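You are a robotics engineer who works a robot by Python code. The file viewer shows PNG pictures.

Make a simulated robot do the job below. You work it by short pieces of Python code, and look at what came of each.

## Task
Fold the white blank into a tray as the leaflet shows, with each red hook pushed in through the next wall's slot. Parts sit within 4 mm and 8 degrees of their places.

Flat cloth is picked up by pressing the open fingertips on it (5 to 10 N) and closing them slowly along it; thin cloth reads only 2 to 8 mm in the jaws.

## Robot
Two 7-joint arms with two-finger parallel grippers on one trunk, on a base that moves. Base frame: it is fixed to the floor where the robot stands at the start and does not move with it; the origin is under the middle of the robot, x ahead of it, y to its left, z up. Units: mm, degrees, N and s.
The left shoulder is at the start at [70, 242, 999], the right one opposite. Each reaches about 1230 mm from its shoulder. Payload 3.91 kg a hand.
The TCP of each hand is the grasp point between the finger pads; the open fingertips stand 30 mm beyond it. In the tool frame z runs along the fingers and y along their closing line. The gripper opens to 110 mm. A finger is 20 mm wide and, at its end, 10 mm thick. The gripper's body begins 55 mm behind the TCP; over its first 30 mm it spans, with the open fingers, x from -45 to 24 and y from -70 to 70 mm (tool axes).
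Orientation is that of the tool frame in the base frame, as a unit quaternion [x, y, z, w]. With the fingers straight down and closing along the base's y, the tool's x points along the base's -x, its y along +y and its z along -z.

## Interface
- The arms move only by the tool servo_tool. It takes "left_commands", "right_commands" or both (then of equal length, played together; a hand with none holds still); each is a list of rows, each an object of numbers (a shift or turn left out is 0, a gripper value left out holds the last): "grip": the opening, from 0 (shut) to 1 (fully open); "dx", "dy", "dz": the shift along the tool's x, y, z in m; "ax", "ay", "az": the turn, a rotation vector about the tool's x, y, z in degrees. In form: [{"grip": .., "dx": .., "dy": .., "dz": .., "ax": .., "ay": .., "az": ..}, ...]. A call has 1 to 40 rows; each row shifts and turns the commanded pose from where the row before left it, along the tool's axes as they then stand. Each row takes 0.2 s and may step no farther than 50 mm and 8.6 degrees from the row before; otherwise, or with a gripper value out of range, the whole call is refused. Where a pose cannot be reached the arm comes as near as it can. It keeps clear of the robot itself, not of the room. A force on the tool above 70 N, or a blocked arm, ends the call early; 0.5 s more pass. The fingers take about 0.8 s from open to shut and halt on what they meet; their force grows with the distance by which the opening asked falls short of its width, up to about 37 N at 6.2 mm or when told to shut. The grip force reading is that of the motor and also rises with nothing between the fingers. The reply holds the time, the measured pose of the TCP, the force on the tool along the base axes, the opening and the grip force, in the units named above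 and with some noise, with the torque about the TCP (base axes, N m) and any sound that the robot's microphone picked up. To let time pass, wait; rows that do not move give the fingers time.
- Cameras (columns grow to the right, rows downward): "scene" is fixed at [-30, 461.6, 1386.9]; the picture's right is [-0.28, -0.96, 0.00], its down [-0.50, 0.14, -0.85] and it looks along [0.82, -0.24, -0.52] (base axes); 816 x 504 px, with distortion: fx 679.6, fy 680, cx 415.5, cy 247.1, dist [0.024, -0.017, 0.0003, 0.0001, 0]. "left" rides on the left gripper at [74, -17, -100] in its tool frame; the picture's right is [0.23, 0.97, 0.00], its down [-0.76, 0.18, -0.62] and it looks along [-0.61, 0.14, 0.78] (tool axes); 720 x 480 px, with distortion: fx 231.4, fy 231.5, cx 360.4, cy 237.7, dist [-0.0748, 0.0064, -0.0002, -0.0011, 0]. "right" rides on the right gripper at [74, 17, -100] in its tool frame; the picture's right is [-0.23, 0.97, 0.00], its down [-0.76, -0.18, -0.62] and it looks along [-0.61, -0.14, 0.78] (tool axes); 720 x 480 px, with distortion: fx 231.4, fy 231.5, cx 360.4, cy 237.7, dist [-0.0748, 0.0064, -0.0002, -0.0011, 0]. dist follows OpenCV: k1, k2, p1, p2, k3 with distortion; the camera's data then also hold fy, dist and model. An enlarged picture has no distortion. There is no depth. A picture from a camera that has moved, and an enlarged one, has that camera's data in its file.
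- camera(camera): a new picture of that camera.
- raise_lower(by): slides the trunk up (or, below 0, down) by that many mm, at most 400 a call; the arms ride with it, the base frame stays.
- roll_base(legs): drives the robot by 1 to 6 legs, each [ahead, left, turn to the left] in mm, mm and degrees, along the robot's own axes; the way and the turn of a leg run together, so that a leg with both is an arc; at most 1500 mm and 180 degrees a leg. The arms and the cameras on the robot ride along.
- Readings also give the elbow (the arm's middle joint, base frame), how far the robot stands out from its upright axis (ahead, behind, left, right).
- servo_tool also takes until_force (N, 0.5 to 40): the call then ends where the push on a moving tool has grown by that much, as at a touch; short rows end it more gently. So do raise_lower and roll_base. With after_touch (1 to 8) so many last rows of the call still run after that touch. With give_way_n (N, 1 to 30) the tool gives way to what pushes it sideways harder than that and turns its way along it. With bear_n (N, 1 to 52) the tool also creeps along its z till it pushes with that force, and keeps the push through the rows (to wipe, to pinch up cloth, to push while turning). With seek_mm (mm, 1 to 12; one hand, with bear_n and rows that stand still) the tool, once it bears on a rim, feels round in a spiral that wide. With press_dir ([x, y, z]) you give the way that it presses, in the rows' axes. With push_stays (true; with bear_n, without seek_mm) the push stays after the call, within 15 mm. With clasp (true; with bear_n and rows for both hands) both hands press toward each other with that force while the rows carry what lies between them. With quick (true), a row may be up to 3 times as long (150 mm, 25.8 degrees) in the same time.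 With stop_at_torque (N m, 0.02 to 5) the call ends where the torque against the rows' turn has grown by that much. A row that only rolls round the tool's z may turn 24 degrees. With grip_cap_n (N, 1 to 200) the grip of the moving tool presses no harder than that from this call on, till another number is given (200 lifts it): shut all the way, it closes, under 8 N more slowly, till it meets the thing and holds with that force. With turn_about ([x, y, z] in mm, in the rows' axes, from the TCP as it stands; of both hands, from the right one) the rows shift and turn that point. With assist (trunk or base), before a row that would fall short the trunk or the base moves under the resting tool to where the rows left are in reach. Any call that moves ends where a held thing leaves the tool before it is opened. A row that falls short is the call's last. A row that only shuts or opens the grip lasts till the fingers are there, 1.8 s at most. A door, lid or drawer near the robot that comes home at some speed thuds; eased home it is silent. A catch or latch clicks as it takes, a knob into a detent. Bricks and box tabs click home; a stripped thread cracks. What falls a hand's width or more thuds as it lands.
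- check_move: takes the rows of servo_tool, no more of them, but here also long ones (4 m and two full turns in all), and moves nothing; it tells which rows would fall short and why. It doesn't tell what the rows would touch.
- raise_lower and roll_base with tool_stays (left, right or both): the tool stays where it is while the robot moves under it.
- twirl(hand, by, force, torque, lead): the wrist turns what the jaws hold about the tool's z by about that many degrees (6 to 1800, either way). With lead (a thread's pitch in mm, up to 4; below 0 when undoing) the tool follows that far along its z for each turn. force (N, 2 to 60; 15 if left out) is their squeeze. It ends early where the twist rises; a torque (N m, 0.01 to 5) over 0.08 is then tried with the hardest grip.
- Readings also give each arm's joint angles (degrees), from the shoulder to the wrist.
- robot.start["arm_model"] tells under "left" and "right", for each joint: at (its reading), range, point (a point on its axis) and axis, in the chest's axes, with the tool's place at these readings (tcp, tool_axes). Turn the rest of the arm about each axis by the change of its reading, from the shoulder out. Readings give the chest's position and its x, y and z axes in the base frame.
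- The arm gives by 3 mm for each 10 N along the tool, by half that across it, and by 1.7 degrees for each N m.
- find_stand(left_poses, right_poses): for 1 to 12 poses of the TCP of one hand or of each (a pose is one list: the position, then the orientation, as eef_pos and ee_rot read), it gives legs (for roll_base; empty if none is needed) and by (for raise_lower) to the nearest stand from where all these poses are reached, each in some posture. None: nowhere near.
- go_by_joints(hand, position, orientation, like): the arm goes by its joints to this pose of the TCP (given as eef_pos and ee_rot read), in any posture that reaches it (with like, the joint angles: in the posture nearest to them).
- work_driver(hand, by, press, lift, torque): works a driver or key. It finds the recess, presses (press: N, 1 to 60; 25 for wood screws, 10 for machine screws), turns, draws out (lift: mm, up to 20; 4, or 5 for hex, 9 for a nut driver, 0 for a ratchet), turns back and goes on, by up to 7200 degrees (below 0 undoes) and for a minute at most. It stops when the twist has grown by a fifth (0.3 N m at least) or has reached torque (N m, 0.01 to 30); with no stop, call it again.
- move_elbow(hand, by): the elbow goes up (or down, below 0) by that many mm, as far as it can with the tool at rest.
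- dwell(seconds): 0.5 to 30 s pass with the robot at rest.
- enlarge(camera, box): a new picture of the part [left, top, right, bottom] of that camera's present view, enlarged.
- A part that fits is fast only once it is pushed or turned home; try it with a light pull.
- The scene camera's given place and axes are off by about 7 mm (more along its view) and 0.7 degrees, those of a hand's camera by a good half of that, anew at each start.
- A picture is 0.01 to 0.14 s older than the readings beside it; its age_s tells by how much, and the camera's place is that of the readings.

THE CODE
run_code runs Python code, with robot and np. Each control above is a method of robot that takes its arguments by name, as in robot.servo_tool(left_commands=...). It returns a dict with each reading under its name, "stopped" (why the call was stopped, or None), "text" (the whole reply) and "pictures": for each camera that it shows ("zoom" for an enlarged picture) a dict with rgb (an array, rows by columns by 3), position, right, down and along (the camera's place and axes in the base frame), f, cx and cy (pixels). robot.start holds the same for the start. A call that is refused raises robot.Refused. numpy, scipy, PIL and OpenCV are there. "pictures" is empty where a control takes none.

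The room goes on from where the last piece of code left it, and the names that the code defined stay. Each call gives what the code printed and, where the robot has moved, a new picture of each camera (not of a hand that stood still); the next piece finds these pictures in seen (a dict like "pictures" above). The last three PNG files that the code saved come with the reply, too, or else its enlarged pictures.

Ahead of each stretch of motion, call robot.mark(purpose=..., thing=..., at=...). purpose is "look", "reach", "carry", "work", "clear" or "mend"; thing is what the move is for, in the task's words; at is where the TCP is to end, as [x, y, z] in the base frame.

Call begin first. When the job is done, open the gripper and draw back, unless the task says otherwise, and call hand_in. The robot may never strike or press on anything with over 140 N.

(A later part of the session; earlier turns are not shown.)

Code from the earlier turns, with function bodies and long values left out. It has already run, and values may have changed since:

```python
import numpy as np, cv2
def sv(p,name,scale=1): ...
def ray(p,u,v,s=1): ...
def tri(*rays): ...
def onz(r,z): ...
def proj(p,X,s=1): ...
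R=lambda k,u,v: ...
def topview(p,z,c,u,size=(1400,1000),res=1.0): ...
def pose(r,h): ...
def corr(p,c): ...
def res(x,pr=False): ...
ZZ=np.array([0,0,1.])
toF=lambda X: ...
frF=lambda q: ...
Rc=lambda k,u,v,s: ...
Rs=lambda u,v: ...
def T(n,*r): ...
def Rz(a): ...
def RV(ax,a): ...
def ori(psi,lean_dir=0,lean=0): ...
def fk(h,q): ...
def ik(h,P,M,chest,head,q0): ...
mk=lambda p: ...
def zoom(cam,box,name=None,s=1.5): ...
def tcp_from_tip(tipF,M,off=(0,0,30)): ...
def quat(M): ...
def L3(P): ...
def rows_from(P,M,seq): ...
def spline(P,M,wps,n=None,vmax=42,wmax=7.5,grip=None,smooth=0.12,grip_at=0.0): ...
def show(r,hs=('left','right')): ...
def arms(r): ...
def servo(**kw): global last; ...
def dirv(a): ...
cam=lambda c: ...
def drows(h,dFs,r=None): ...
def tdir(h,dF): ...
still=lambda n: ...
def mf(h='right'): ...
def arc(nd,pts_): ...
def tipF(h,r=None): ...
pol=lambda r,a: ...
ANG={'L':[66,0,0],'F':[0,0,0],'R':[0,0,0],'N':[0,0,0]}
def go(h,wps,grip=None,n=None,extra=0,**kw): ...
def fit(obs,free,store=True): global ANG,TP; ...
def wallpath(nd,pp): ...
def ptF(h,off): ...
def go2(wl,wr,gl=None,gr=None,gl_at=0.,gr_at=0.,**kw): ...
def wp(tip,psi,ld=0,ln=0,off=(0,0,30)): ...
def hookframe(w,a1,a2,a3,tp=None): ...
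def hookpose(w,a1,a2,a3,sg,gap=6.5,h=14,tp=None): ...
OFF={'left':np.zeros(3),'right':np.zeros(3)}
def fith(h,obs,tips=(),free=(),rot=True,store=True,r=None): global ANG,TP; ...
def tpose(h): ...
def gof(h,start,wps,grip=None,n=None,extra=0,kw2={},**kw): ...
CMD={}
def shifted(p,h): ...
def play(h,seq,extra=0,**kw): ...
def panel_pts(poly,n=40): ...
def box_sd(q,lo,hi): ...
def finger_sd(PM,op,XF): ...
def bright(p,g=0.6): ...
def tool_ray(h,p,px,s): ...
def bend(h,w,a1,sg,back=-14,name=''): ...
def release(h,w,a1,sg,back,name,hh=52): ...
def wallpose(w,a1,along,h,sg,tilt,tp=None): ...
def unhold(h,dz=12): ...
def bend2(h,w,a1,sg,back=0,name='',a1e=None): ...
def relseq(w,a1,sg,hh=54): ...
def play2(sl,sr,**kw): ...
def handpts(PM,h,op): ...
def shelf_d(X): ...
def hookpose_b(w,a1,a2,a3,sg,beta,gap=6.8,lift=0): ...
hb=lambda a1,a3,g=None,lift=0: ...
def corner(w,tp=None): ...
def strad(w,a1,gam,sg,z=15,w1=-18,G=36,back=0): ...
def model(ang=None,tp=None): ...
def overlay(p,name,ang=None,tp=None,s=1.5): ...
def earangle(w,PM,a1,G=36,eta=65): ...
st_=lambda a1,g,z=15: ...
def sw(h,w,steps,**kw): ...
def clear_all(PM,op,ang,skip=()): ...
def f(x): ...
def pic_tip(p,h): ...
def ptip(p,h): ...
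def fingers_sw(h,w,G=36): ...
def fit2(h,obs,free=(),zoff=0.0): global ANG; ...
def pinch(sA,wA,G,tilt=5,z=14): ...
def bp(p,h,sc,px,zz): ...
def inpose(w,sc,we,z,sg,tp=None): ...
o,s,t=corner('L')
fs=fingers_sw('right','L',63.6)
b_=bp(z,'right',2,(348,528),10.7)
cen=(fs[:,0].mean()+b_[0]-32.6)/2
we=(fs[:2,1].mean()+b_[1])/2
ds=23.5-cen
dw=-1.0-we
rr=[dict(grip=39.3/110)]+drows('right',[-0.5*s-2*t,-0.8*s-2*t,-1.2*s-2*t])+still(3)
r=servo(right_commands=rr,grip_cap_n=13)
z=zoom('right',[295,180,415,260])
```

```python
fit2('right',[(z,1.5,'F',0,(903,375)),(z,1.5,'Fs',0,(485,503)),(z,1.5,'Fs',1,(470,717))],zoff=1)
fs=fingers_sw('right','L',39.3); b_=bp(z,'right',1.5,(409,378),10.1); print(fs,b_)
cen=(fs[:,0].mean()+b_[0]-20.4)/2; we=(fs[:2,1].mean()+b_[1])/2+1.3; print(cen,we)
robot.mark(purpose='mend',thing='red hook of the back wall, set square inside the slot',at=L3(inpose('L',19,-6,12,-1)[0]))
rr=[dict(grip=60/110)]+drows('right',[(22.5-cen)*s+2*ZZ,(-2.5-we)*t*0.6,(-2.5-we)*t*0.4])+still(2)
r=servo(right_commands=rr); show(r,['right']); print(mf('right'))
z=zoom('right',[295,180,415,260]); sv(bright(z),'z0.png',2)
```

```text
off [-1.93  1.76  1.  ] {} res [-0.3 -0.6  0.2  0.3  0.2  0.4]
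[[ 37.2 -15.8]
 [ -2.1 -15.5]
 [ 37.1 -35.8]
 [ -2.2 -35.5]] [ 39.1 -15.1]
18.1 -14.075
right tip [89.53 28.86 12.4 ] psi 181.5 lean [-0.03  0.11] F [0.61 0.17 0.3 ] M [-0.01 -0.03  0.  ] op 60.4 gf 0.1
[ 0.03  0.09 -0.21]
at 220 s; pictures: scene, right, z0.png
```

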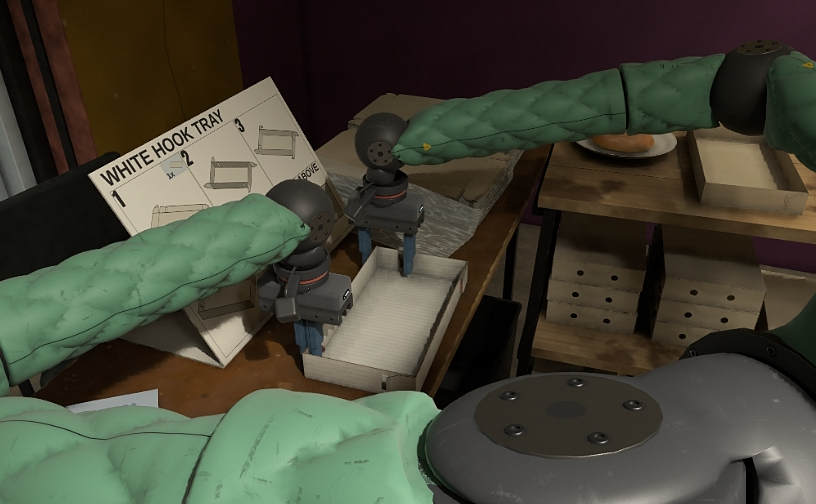

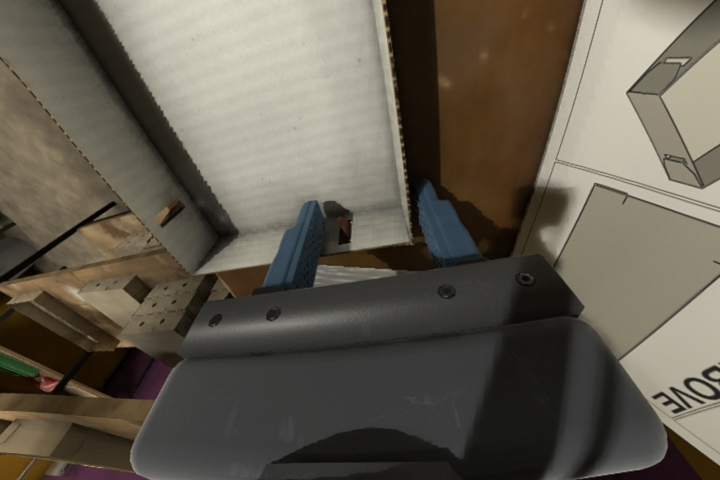

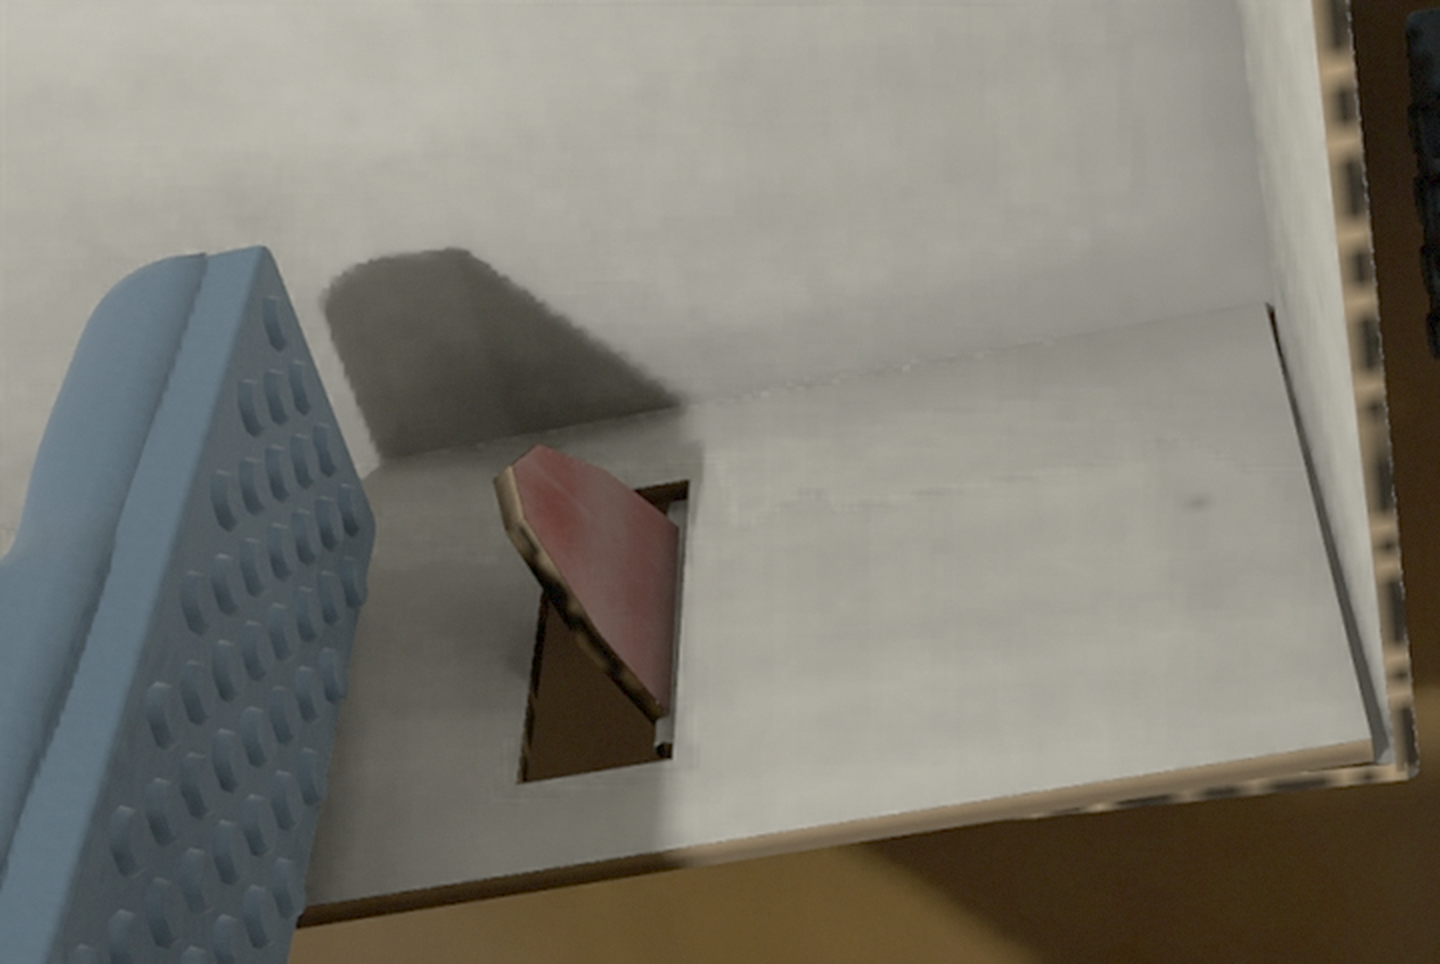

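```python
r=servo(right_commands=[dict(grip=46.2/110)]+drows('right',[-1.5*t,-1.5*t-0.5*s]),grip_cap_n=13); show(r,['right'])
rr=drows('right',[-1.5*s-1.5*t,-1.5*s-0.5*t]); rr[0]['grip']=42.8/110; rr[1]['grip']=39.3/110
r=servo(right_commands=rr+still(3)); show(r,['right']); print(mf('right'),[l for l in r['text'].split('\n') if 'heard' in l])
z=zoom('right',[295,180,415,260]); sv(bright(z),'z0.png',2)
```

```text
right tip [86.31 28.53 12.6 ] psi 181.5 lean [-0.18  0.18] F [ 0.81 -0.3   0.4 ] M [ 0.02 -0.05 -0.03] op 45.8 gf 2.1
right tip [83.64 31.53 13.3 ] psi 181.3 lean [-0.03  0.11] F [ 2.22 -0.08 -0.8 ] M [-0.1  -0.01 -0.18] op 40.4 gf 8.2
[3.77 0.3  0.27] []
at 223 s; pictures: scene, right, z0.png
```

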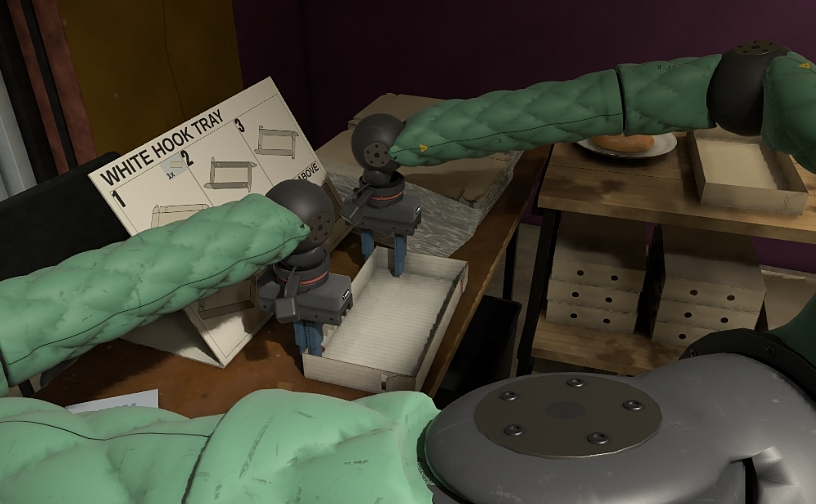

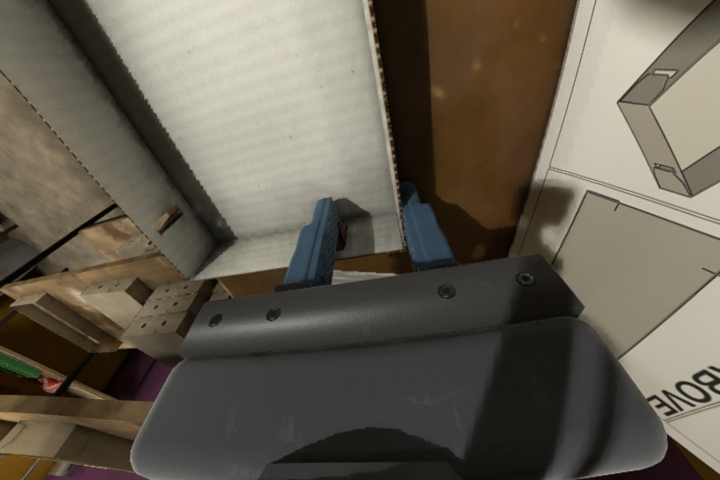

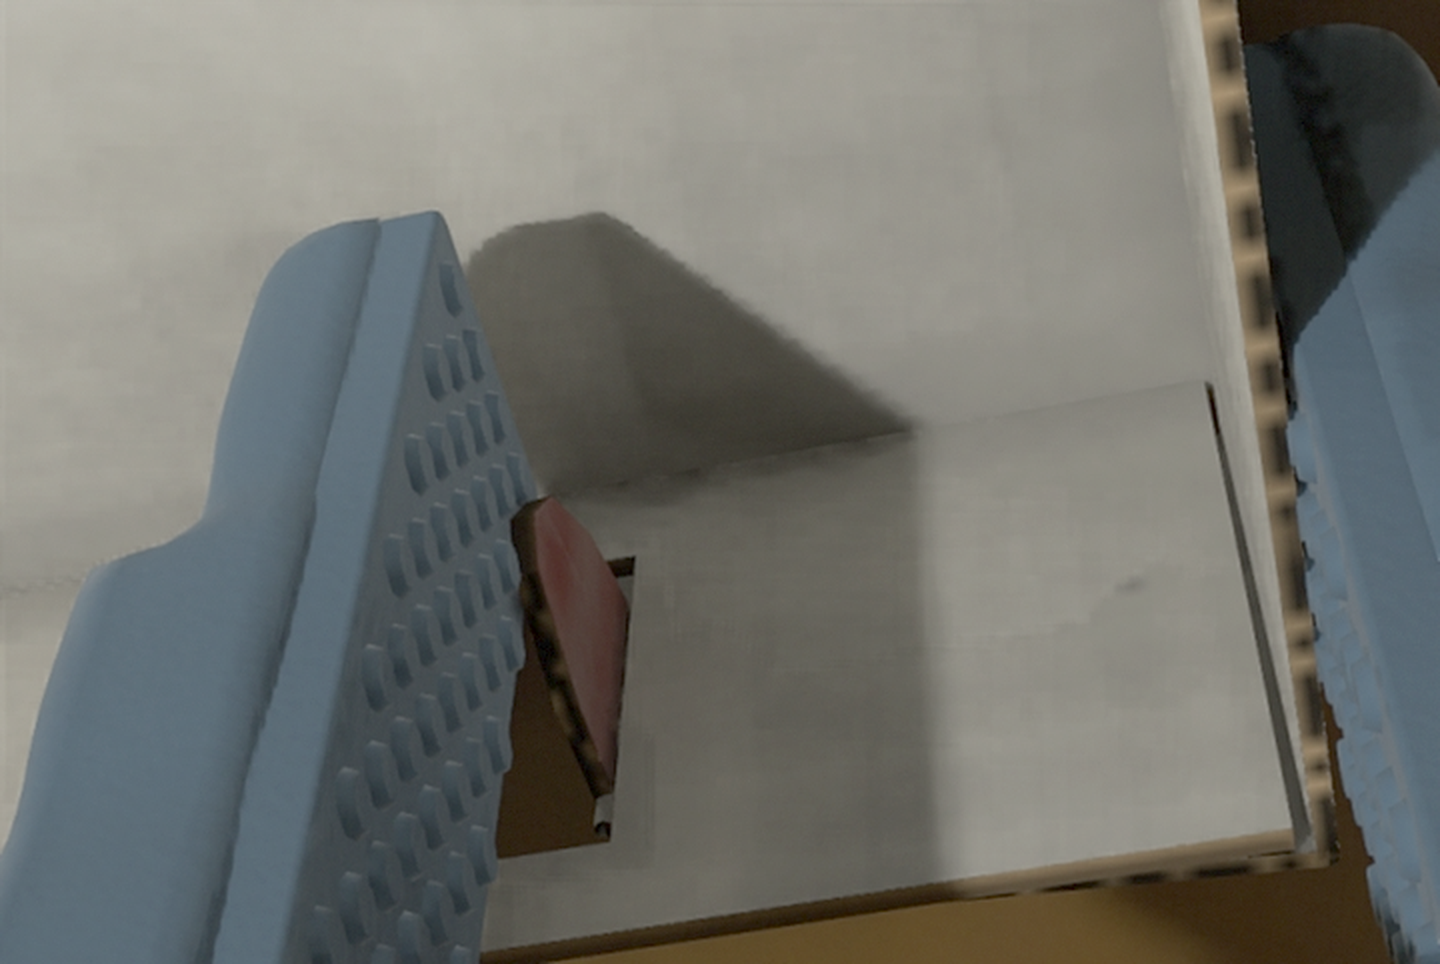

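```python
ANG['L']=[89.5,90,80]
fit2('right',[(z,2,'F',0,(1204,382)),(z,2,'F',1,(1291,828)),(z,2,'Fs',0,(636,555)),(z,2,'Fs',1,(611,840))],zoff=0.5)
zc=zoom('right',[322,215,367,255]); sv(bright(zc,0.5),'z0.png',2)
for e_ in (88.5,90):
  for a in (78,82,86,90):
    m=model({'L':[89.5,e_,a]}); print(e_,a,np.round(proj(shifted(zc,'right'),frF(m['Lh'][[6,5,4,3,2,1,0]]),2)).tolist())
overlay(bright(shifted(zc,'right'),0.5),'o1',ANG,s=2)
```

```text
off [-1.13  1.88  0.5 ] {} res [-0.3 -0.4  0.  -0.5  0.1  0.6  0.2  0.3]
88.5 78 [[789.0, 805.0], [687.0, 623.0], [579.0, 367.0], [574.0, 271.0], [619.0, 240.0], [715.0, 302.0], [814.0, 419.0]]
88.5 82 [[790.0, 806.0], [701.0, 619.0], [608.0, 358.0], [604.0, 261.0], [644.0, 232.0], [729.0, 298.0], [814.0, 420.0]]
88.5 86 [[791.0, 808.0], [716.0, 616.0], [638.0, 350.0], [635.0, 253.0], [670.0, 225.0], [742.0, 295.0], [815.0, 421.0]]
88.5 90 [[791.0, 809.0], [731.0, 614.0], [669.0, 344.0], [667.0, 247.0], [697.0, 220.0], [756.0, 293.0], [816.0, 422.0]]
90 78 [[780.0, 780.0], [682.0, 594.0], [579.0, 335.0], [574.0, 239.0], [618.0, 209.0], [711.0, 274.0], [805.0, 394.0]]
90 82 [[781.0, 781.0], [697.0, 591.0], [608.0, 326.0], [605.0, 230.0], [644.0, 202.0], [724.0, 271.0], [806.0, 395.0]]
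90 86 [[781.0, 782.0], [711.0, 588.0], [639.0, 319.0], [637.0, 222.0], [670.0, 196.0], [738.0, 268.0], [806.0, 396.0]]
90 90 [[782.0, 783.0], [727.0, 587.0], [670.0, 314.0], [669.0, 216.0], [697.0, 191.0], [752.0, 266.0], [807.0, 398.0]]
at 223 s; pictures: z0.png, o1.png
```

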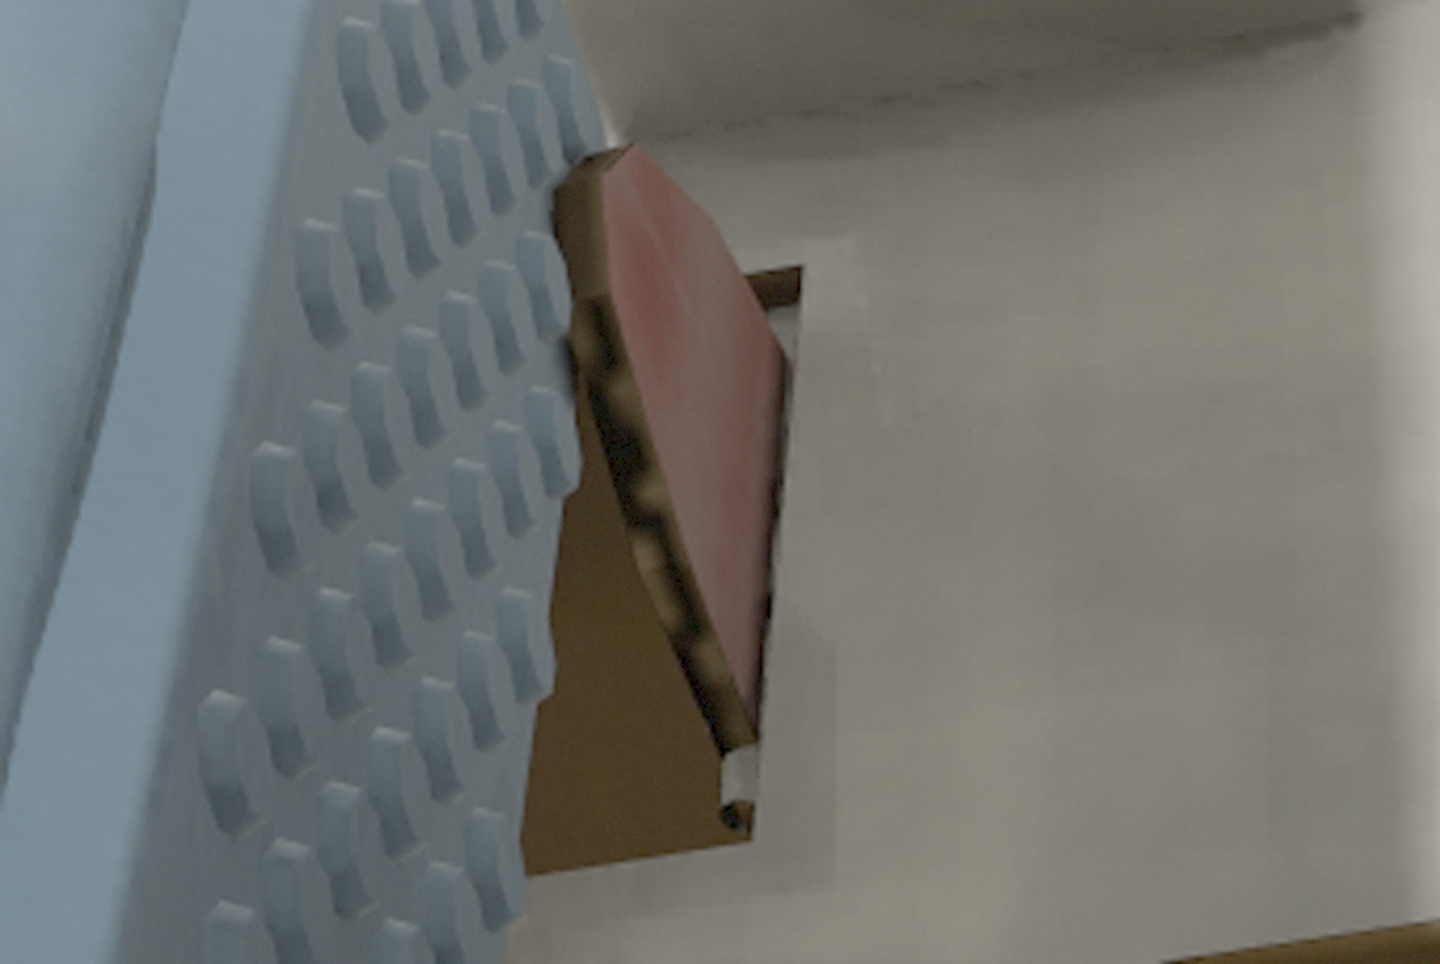

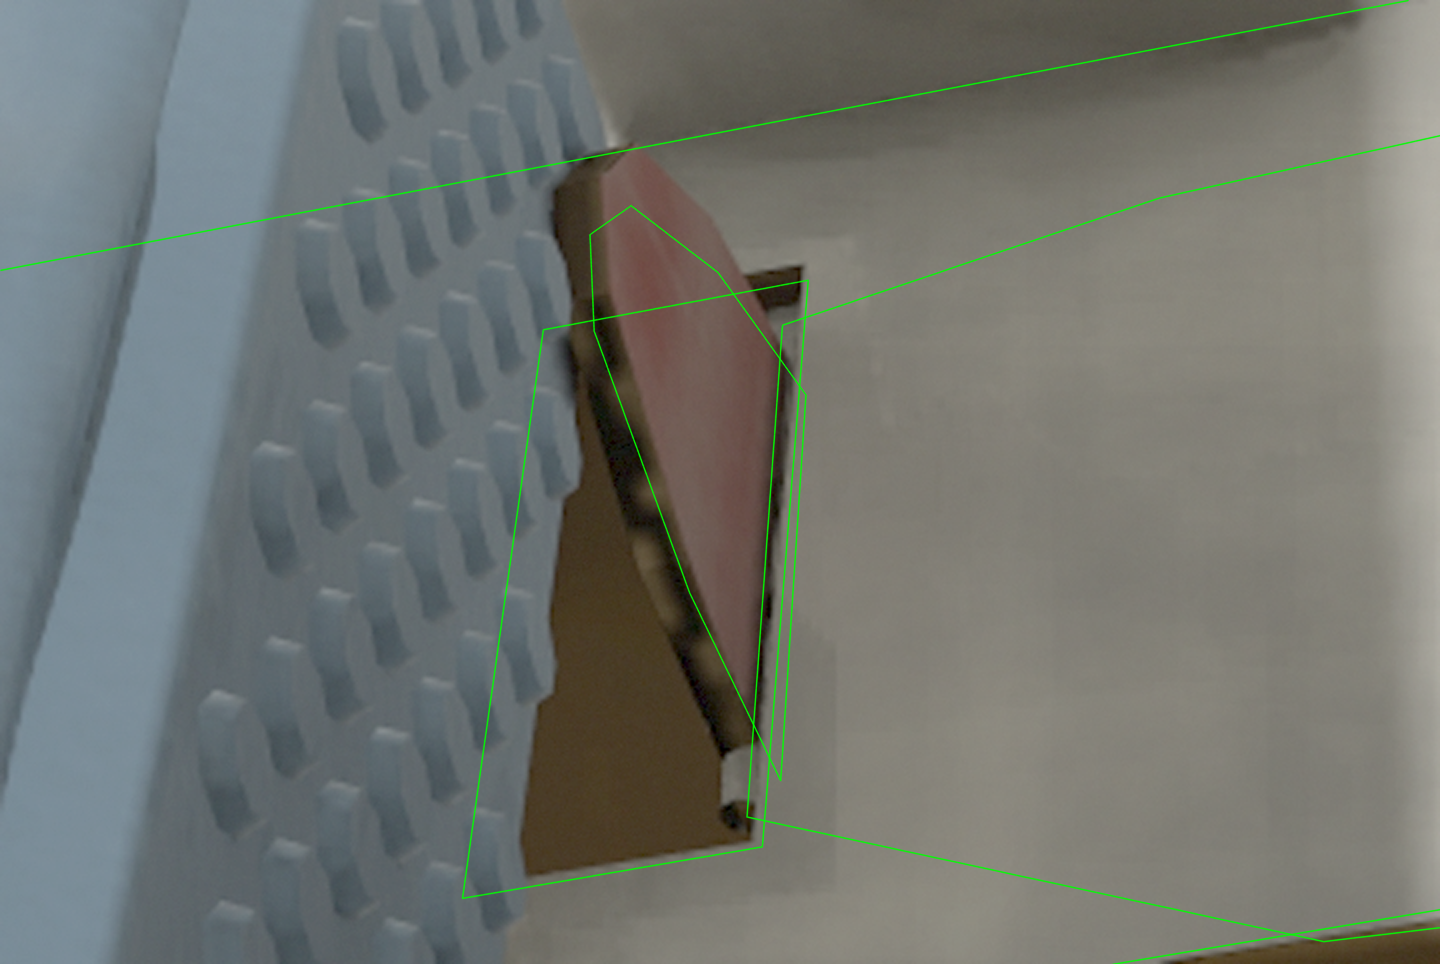

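```python
r=servo(right_commands=[dict(grip=43/110),dict(grip=38.3/110)]+still(2)); show(r,['right']); print([l for l in r['text'].split('\n') if 'heard' in l])
r=servo(right_commands=[dict(grip=60/110)]+still(1)); show(r,['right'])
zc=zoom('right',[322,215,367,255]); sv(bright(zc,0.5),'z1.png',2); zL=zoom('right',[295,180,415,260]); sv(bright(zL),'z2.png',2); zLc=zc
OFF['right']=np.array([-1.2,0.8,0.5]); st=tpose('right'); tip0=toF(st[0]+30*st[1][:,2]); CMD['right']=st
A=inpose('F',20,-4.5,12,-1); tipA=toF(A[0]+30*A[1][:,2]); print(tip0,tipA); ANG['L']=[89.5,90,90]
wps=[wp(tip0+[-2,-2,43],179),wp(tipA+[0,3,44],95),A]
sq=spline(*st,wps,smooth=0.04,grip=62,vmax=26,wmax=8)
print([clear_all((P,M),g,ANG) for P,M,g in sq])
robot.mark(purpose='reach',thing='red hook of the far wall, from inside, to set it square',at=L3(A[0]))
r=play('right',sq,extra=1); show(r); arms(r)
o,s,t=corner('F')
z=zoom('right',[295,180,415,260]); sv(bright(z),'z0.png',2)
```

```text
right tip [83.54 31.63 13.8 ] psi 181.4 lean [-0.11 -0.03] F [ 0.47  0.2  -0.5 ] M [-0.02  0.1  -0.12] op 39.5 gf 8.0
[]
right tip [84.54 30.3  13.  ] psi 181.4 lean [-0.14  0.07] F [-0.69 -0.58  0.3 ] M [ 0.01 -0.   -0.03] op 60.4 gf 0.0
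[83.34 31.1  13.5 ] [ 85.31 -85.5   12.  ]
[('L', 8.4), ('L', 7.3), ('L', 13.8), ('L', 14.2), ('F', 14.2), ('F', 14.1), ('F', 14.1), ('F', 14.0), ('F', 14.0), ('F', 14.0), ('F', 14.6), ('F', 15.6), ('R', 15.5), ('R', 6.0), ('R', 5.6), ('R', 5.5)]
left tip [-156.62   46.86   14.9 ] psi 181.3 lean [0.22 0.07] F [-0.53  0.25  0.2 ] M [0.03 0.04 0.02] op 2.2 gf 37.3
right tip [ 87.69 -84.19  11.9 ] psi 92.3 lean [0.15 0.05] F [-0.72 -0.36 -0.2 ] M [-0.01  0.01  0.01] op 60.4 gf 0.0
left [69.8, 62.6, -80.1, 121.1, 77.5, -87.9, 25.2] elbow [-632.  212.  269.]
right [92.5, 20.1, -106.2, 94.4, -89.2, 74.2, 15.6] elbow [ 192. -563.  375.]
chest [66.7, 102.4, 1119.9]
at 229 s; pictures: scene, right, z1.png, z2.png, z0.png
```

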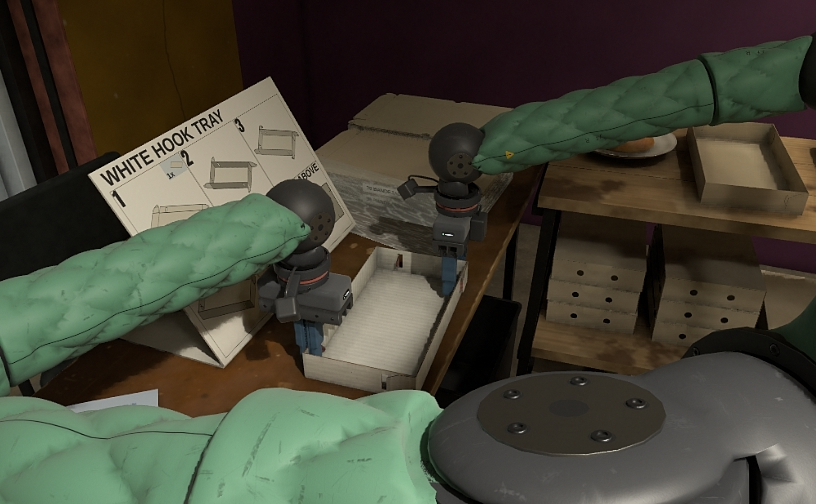

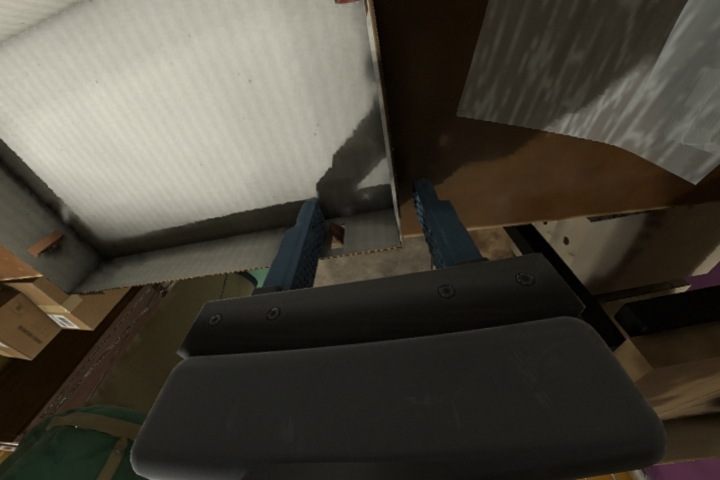

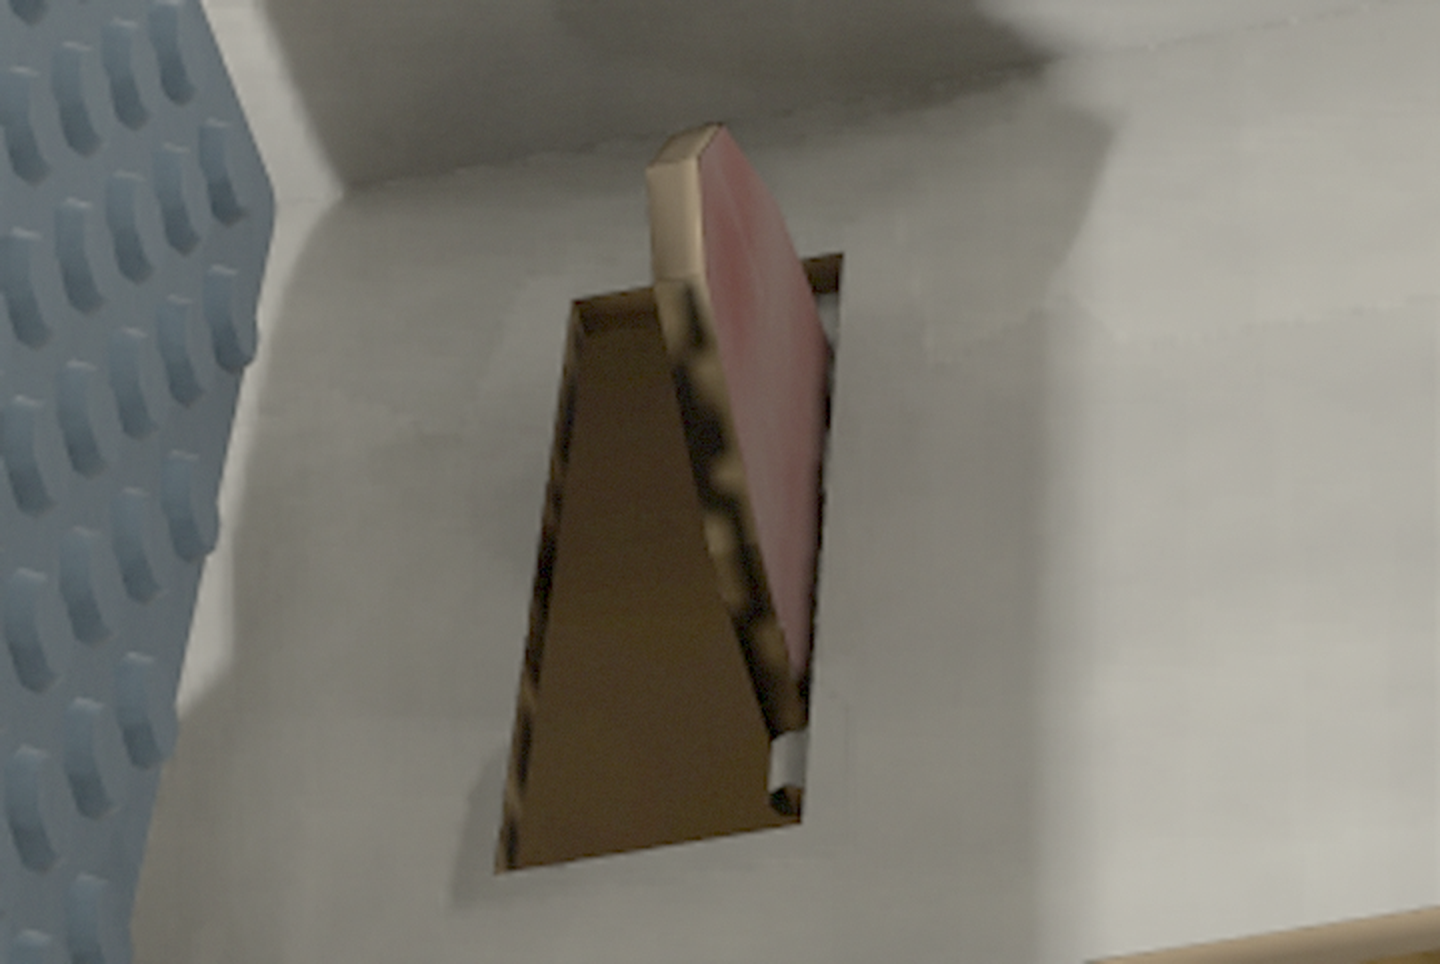

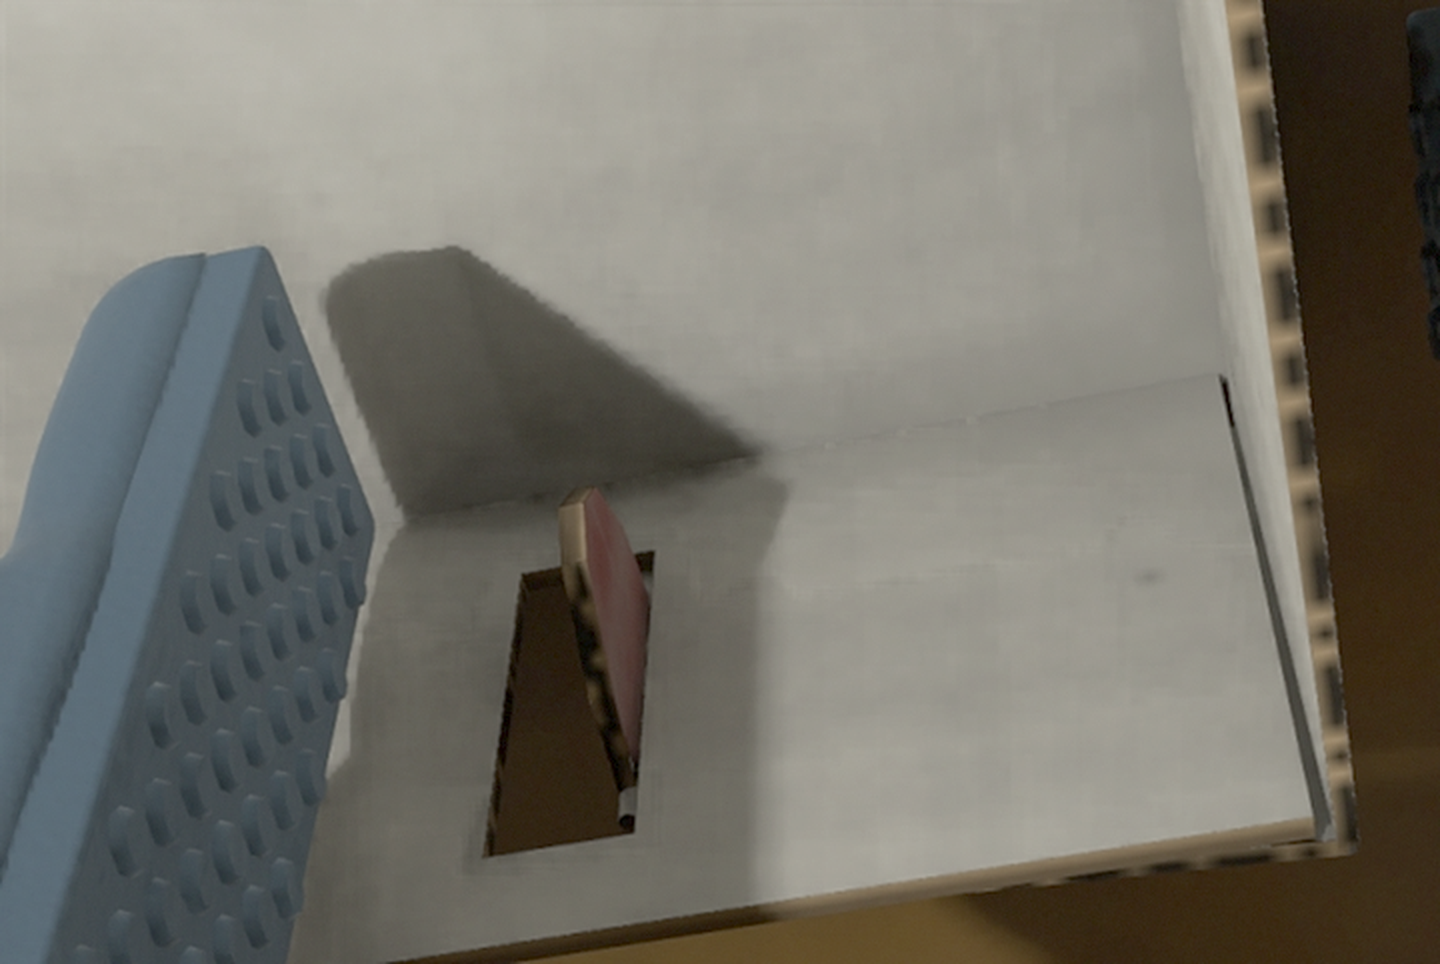

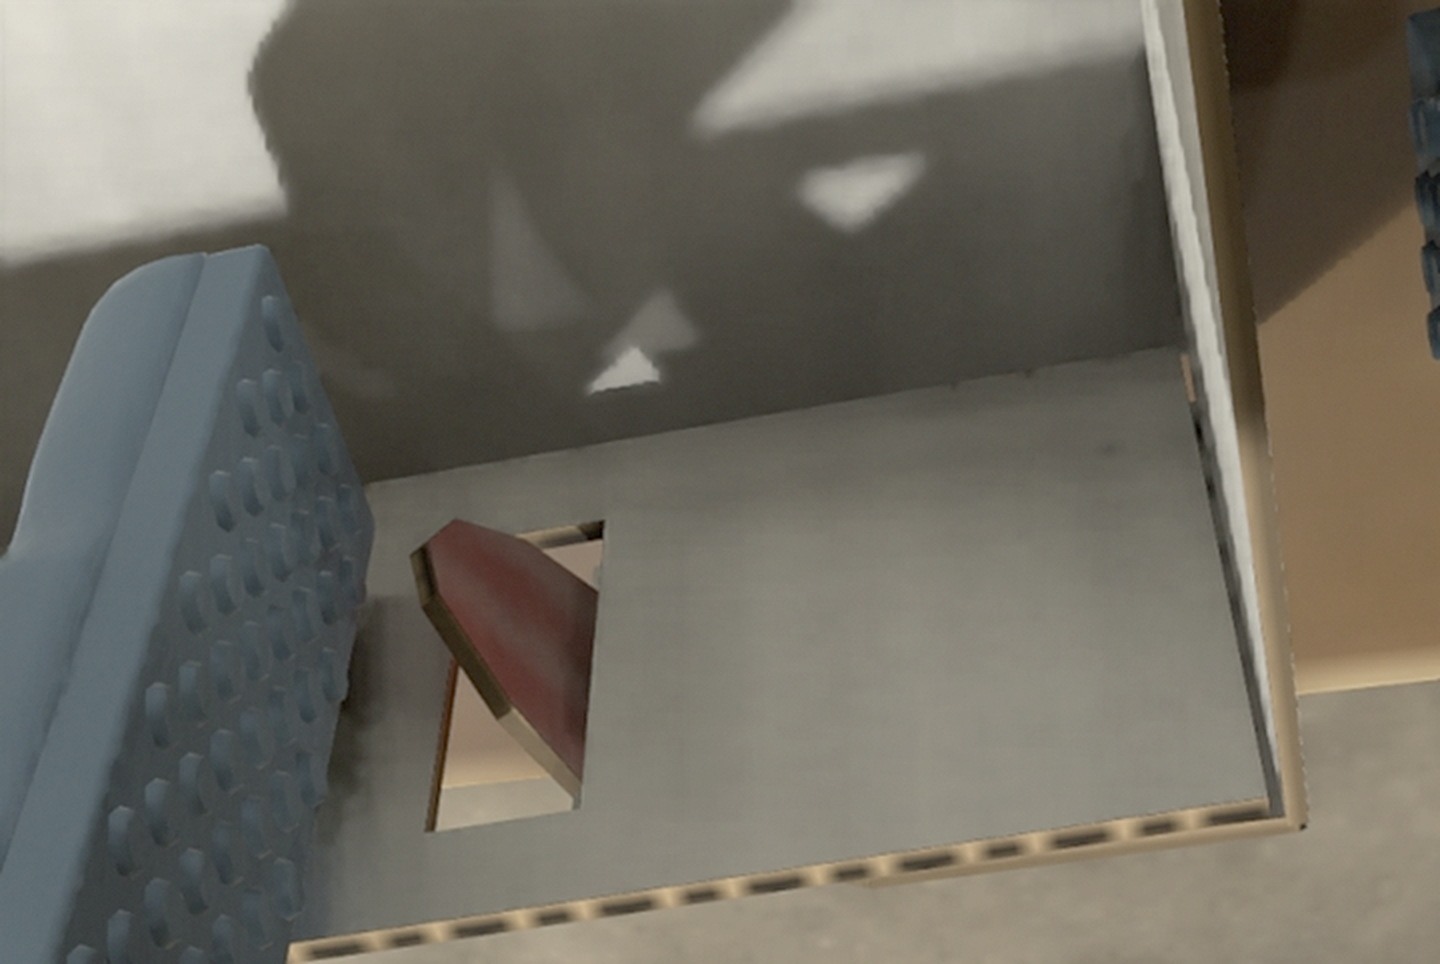

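```python
ANG['F']=[89.6,88,62]
fit2('right',[(z,2,'R',0,(1180,347)),(z,2,'R',1,(1267,797)),(z,2,'Rs',0,(606,519)),(z,2,'Rs',1,(580,807)),(z,2,'Rs',2,(424,832))],zoff=0.5)
fs=fingers_sw('right','F',60.4); b_=bp(z,'right',2,(375,522),12.4); print(fs,b_)
cen=(fs[:,0].mean()+b_[0]-31)/2; we=(fs[:2,1].mean()+b_[1])/2+1.3; print(cen,we)
robot.mark(purpose='work',thing='red hook of the far wall, set square inside the slot',at=L3(inpose('F',15,-11,12,-1)[0]))
rr=drows('right',[(21.5-cen)*s+(-2.5-we)*t,0*s,0*s,-1.5*s-3*t,-2*s-3*t,-2*s-2*t,-1*s-0.5*t])
for i,g in ((0,54),(1,44.8),(4,41.7),(5,38.6)): rr[i]['grip']=g/110
r=servo(right_commands=rr+still(3)); show(r); print(mf('right'),[l for l in r['text'].split('\n') if 'heard' in l])
z=zoom('right',[295,180,415,260]); sv(bright(z),'z0.png',2)
zc=zoom('right',[322,215,367,255]); sv(bright(zc,0.5),'z1.png',2)
```

```text
off [0.15 1.3  0.5 ] {} res [-0.1 -0.3  0.1 -0.3 -0.1  0.4 -0.1  0.1  0.1  0.1]
[[ 47.5  -6.8]
 [-12.9  -7.3]
 [ 47.6 -26.8]
 [-12.8 -27.3]] [49.1 -5.7]
17.725 -5.075
left tip [-157.18   47.59   14.1 ] psi 181.8 lean [0.33 0.11] F [-1.34  1.99 -0.8 ] M [-0.03  0.01  0.37] op 2.2 gf 36.9
right tip [ 88.62 -80.25  11.  ] psi 91.7 lean [ 0.26 -0.  ] F [ 1.84 -2.38 -0.3 ] M [ 0.01 -0.   -0.08] op 39.6 gf 8.0
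[ 0.9  -1.32  0.21] []
at 232 s; pictures: scene, right, z0.png, z1.png
```

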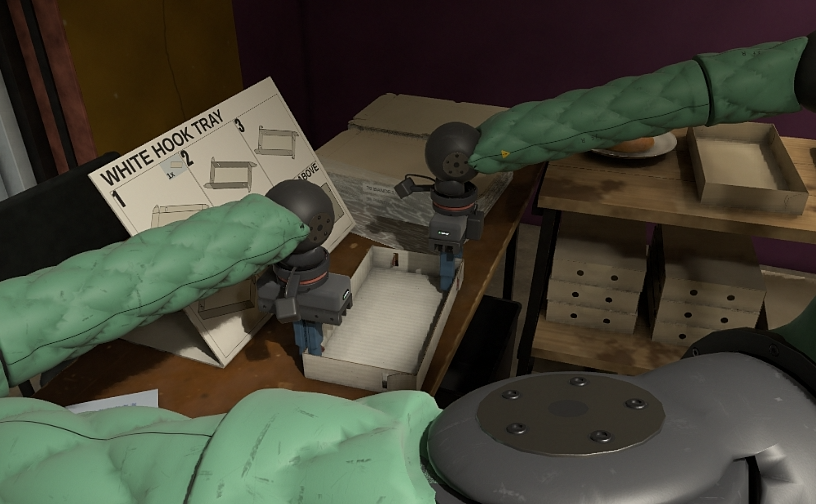

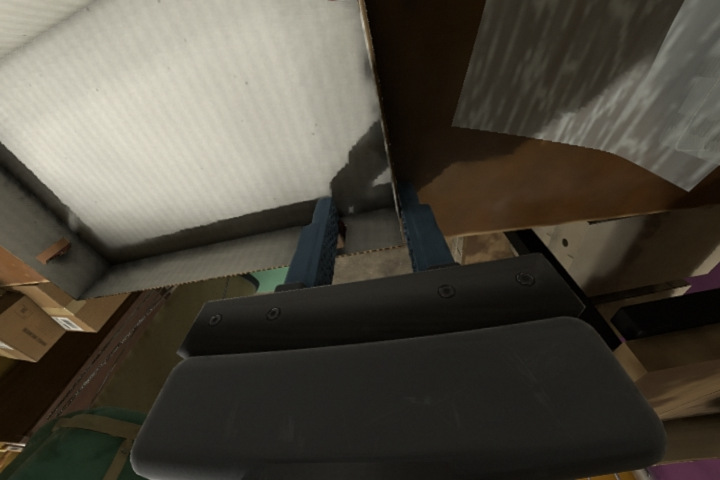

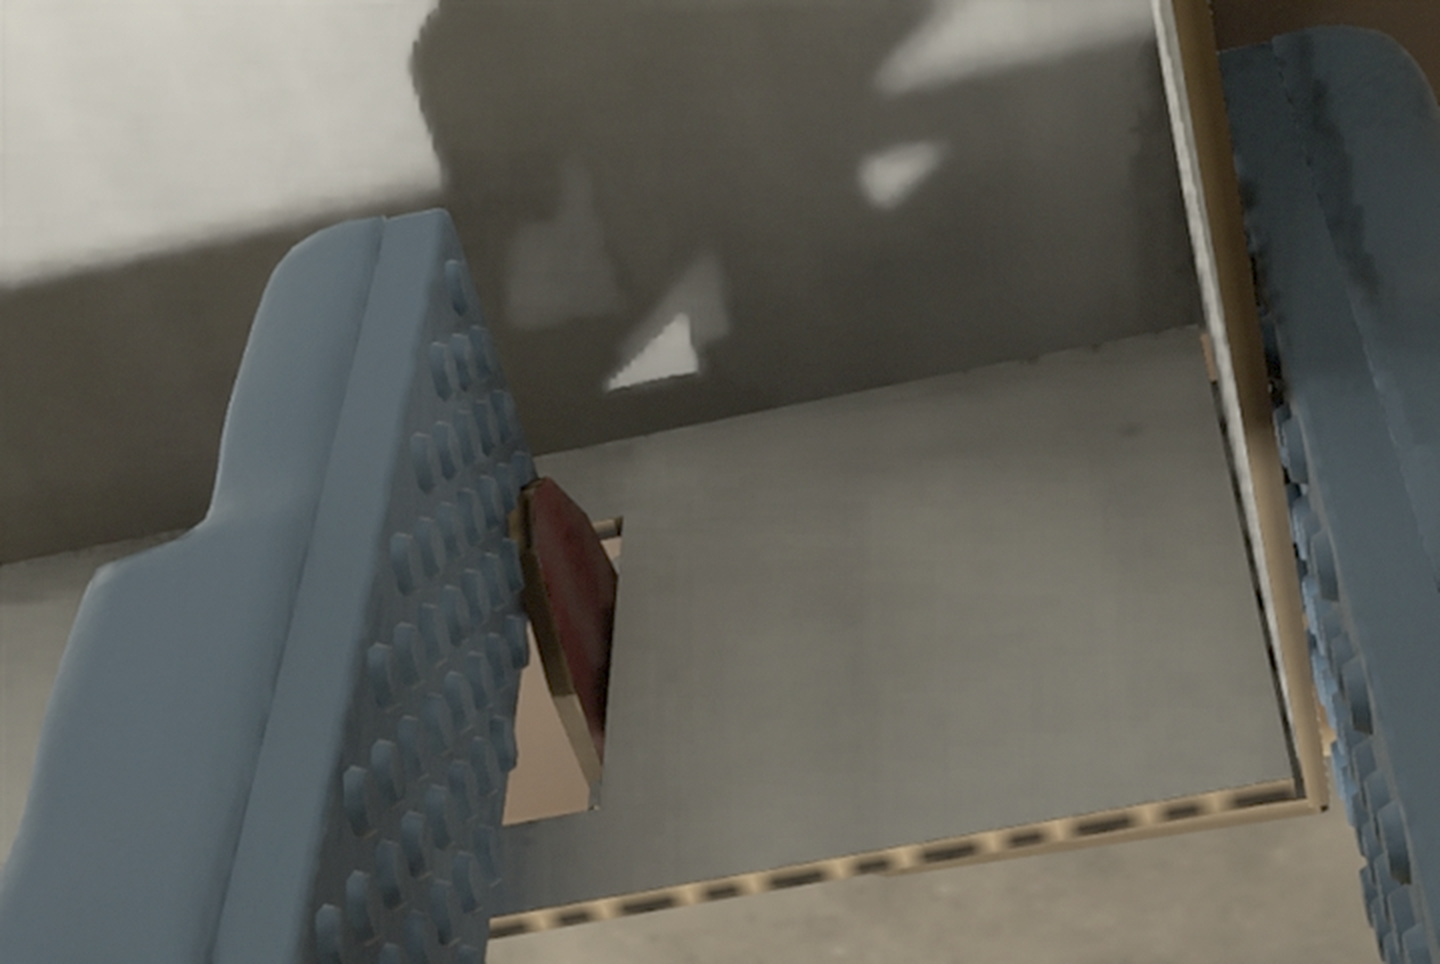

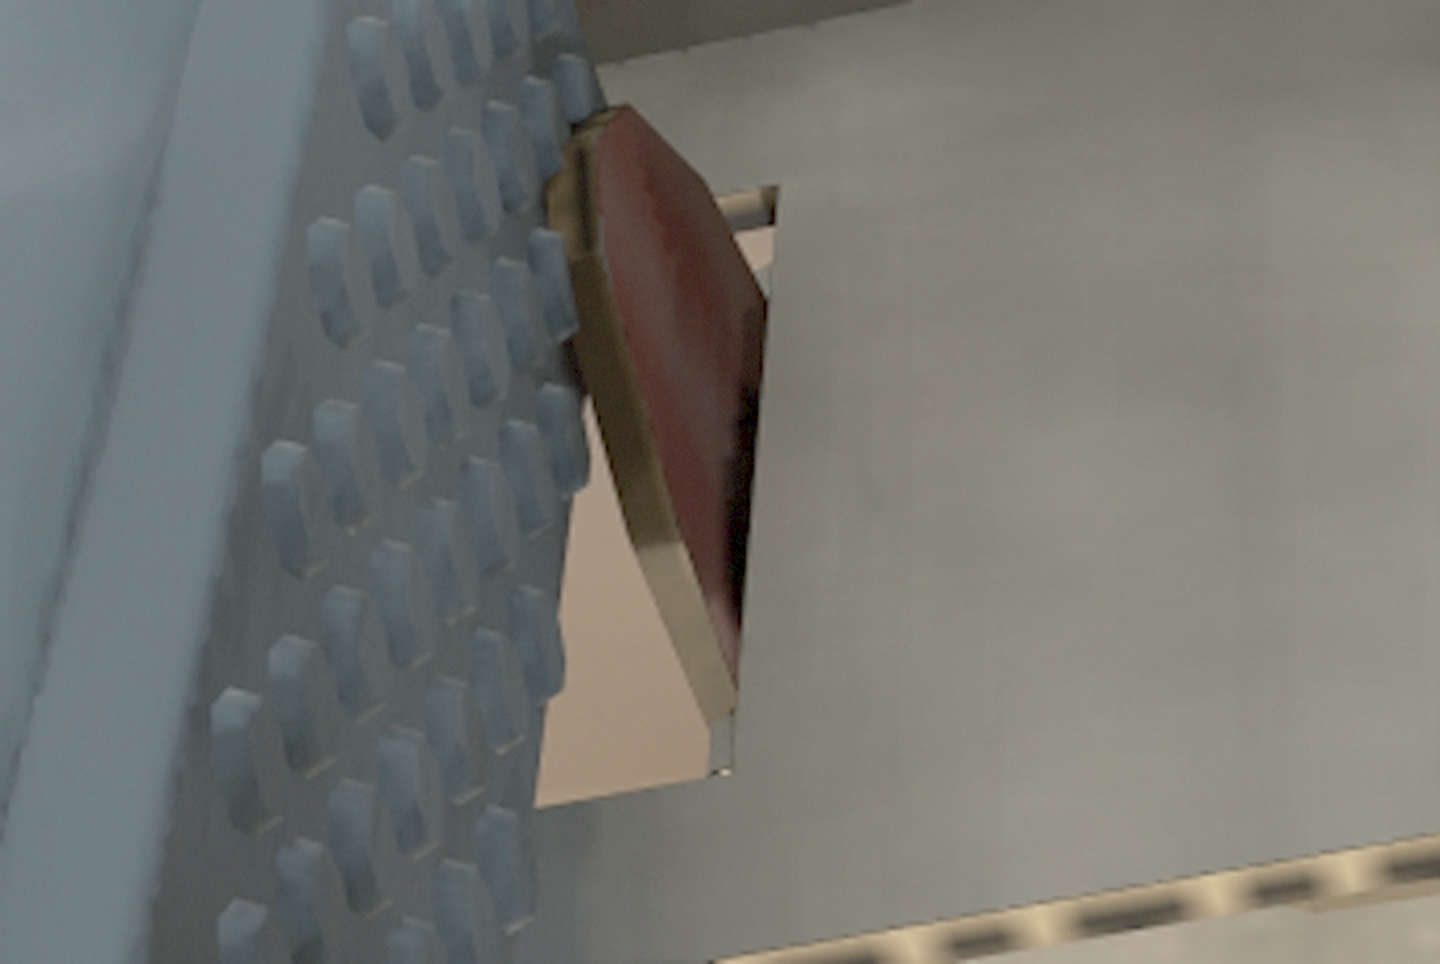

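```python
tr=tipF('right'); tl=tipF('left')
robot.mark(purpose='clear',thing='finished tray',at=L3(frF(tr+[-4,0,150])))
r=servo(right_commands=[dict(grip=62/110)]+still(1),grip_cap_n=200); print([l for l in r['text'].split('\n') if 'heard' in l])
zF=zoom('right',[295,180,415,260]); zFc=zoom('right',[315,215,360,255]); sv(bright(zFc,0.5),'z1.png',2)
up=[10,25,32,30,18,5]
rl=[dict(grip=24/110)]+still(1)+drows('left',[d*ZZ for d in up]); rl[5]['grip']=60/110
rr=drows('right',[d*ZZ+[-d/30,0,0] for d in up])+still(2)
r=servo(left_commands=rl+still(2),right_commands=rr+still(2)); show(r); arms(r); print([l for l in r['text'].split('\n') if 'heard' in l])
zs=zoom('scene',[280,225,490,405]); sv(bright(zs,0.8),'z0.png',1.7)
```

```text
[]
left tip [-156.88   48.03  133.8 ] psi 181.1 lean [0.33 0.1 ] F [-0.03 -0.14 -0.2 ] M [ 0.04  0.01 -0.01] op 60.2 gf 0.1
right tip [ 84.46 -80.1  131.3 ] psi 92.3 lean [0.15 0.05] F [-0.2   0.47  0.2 ] M [-0.02 -0.05 -0.02] op 61.8 gf 0.2
left [77.6, 63.1, -75.2, 122.8, 87.0, -96.2, 26.1] elbow [-628.  216.  310.]
right [99.2, 20.6, -102.0, 95.5, -82.4, 80.4, 15.0] elbow [ 190. -566.  436.]
chest [66.8, 102.5, 1120.3]
[]
at 235 s; pictures: scene, right, left, z1.png, z0.png
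```

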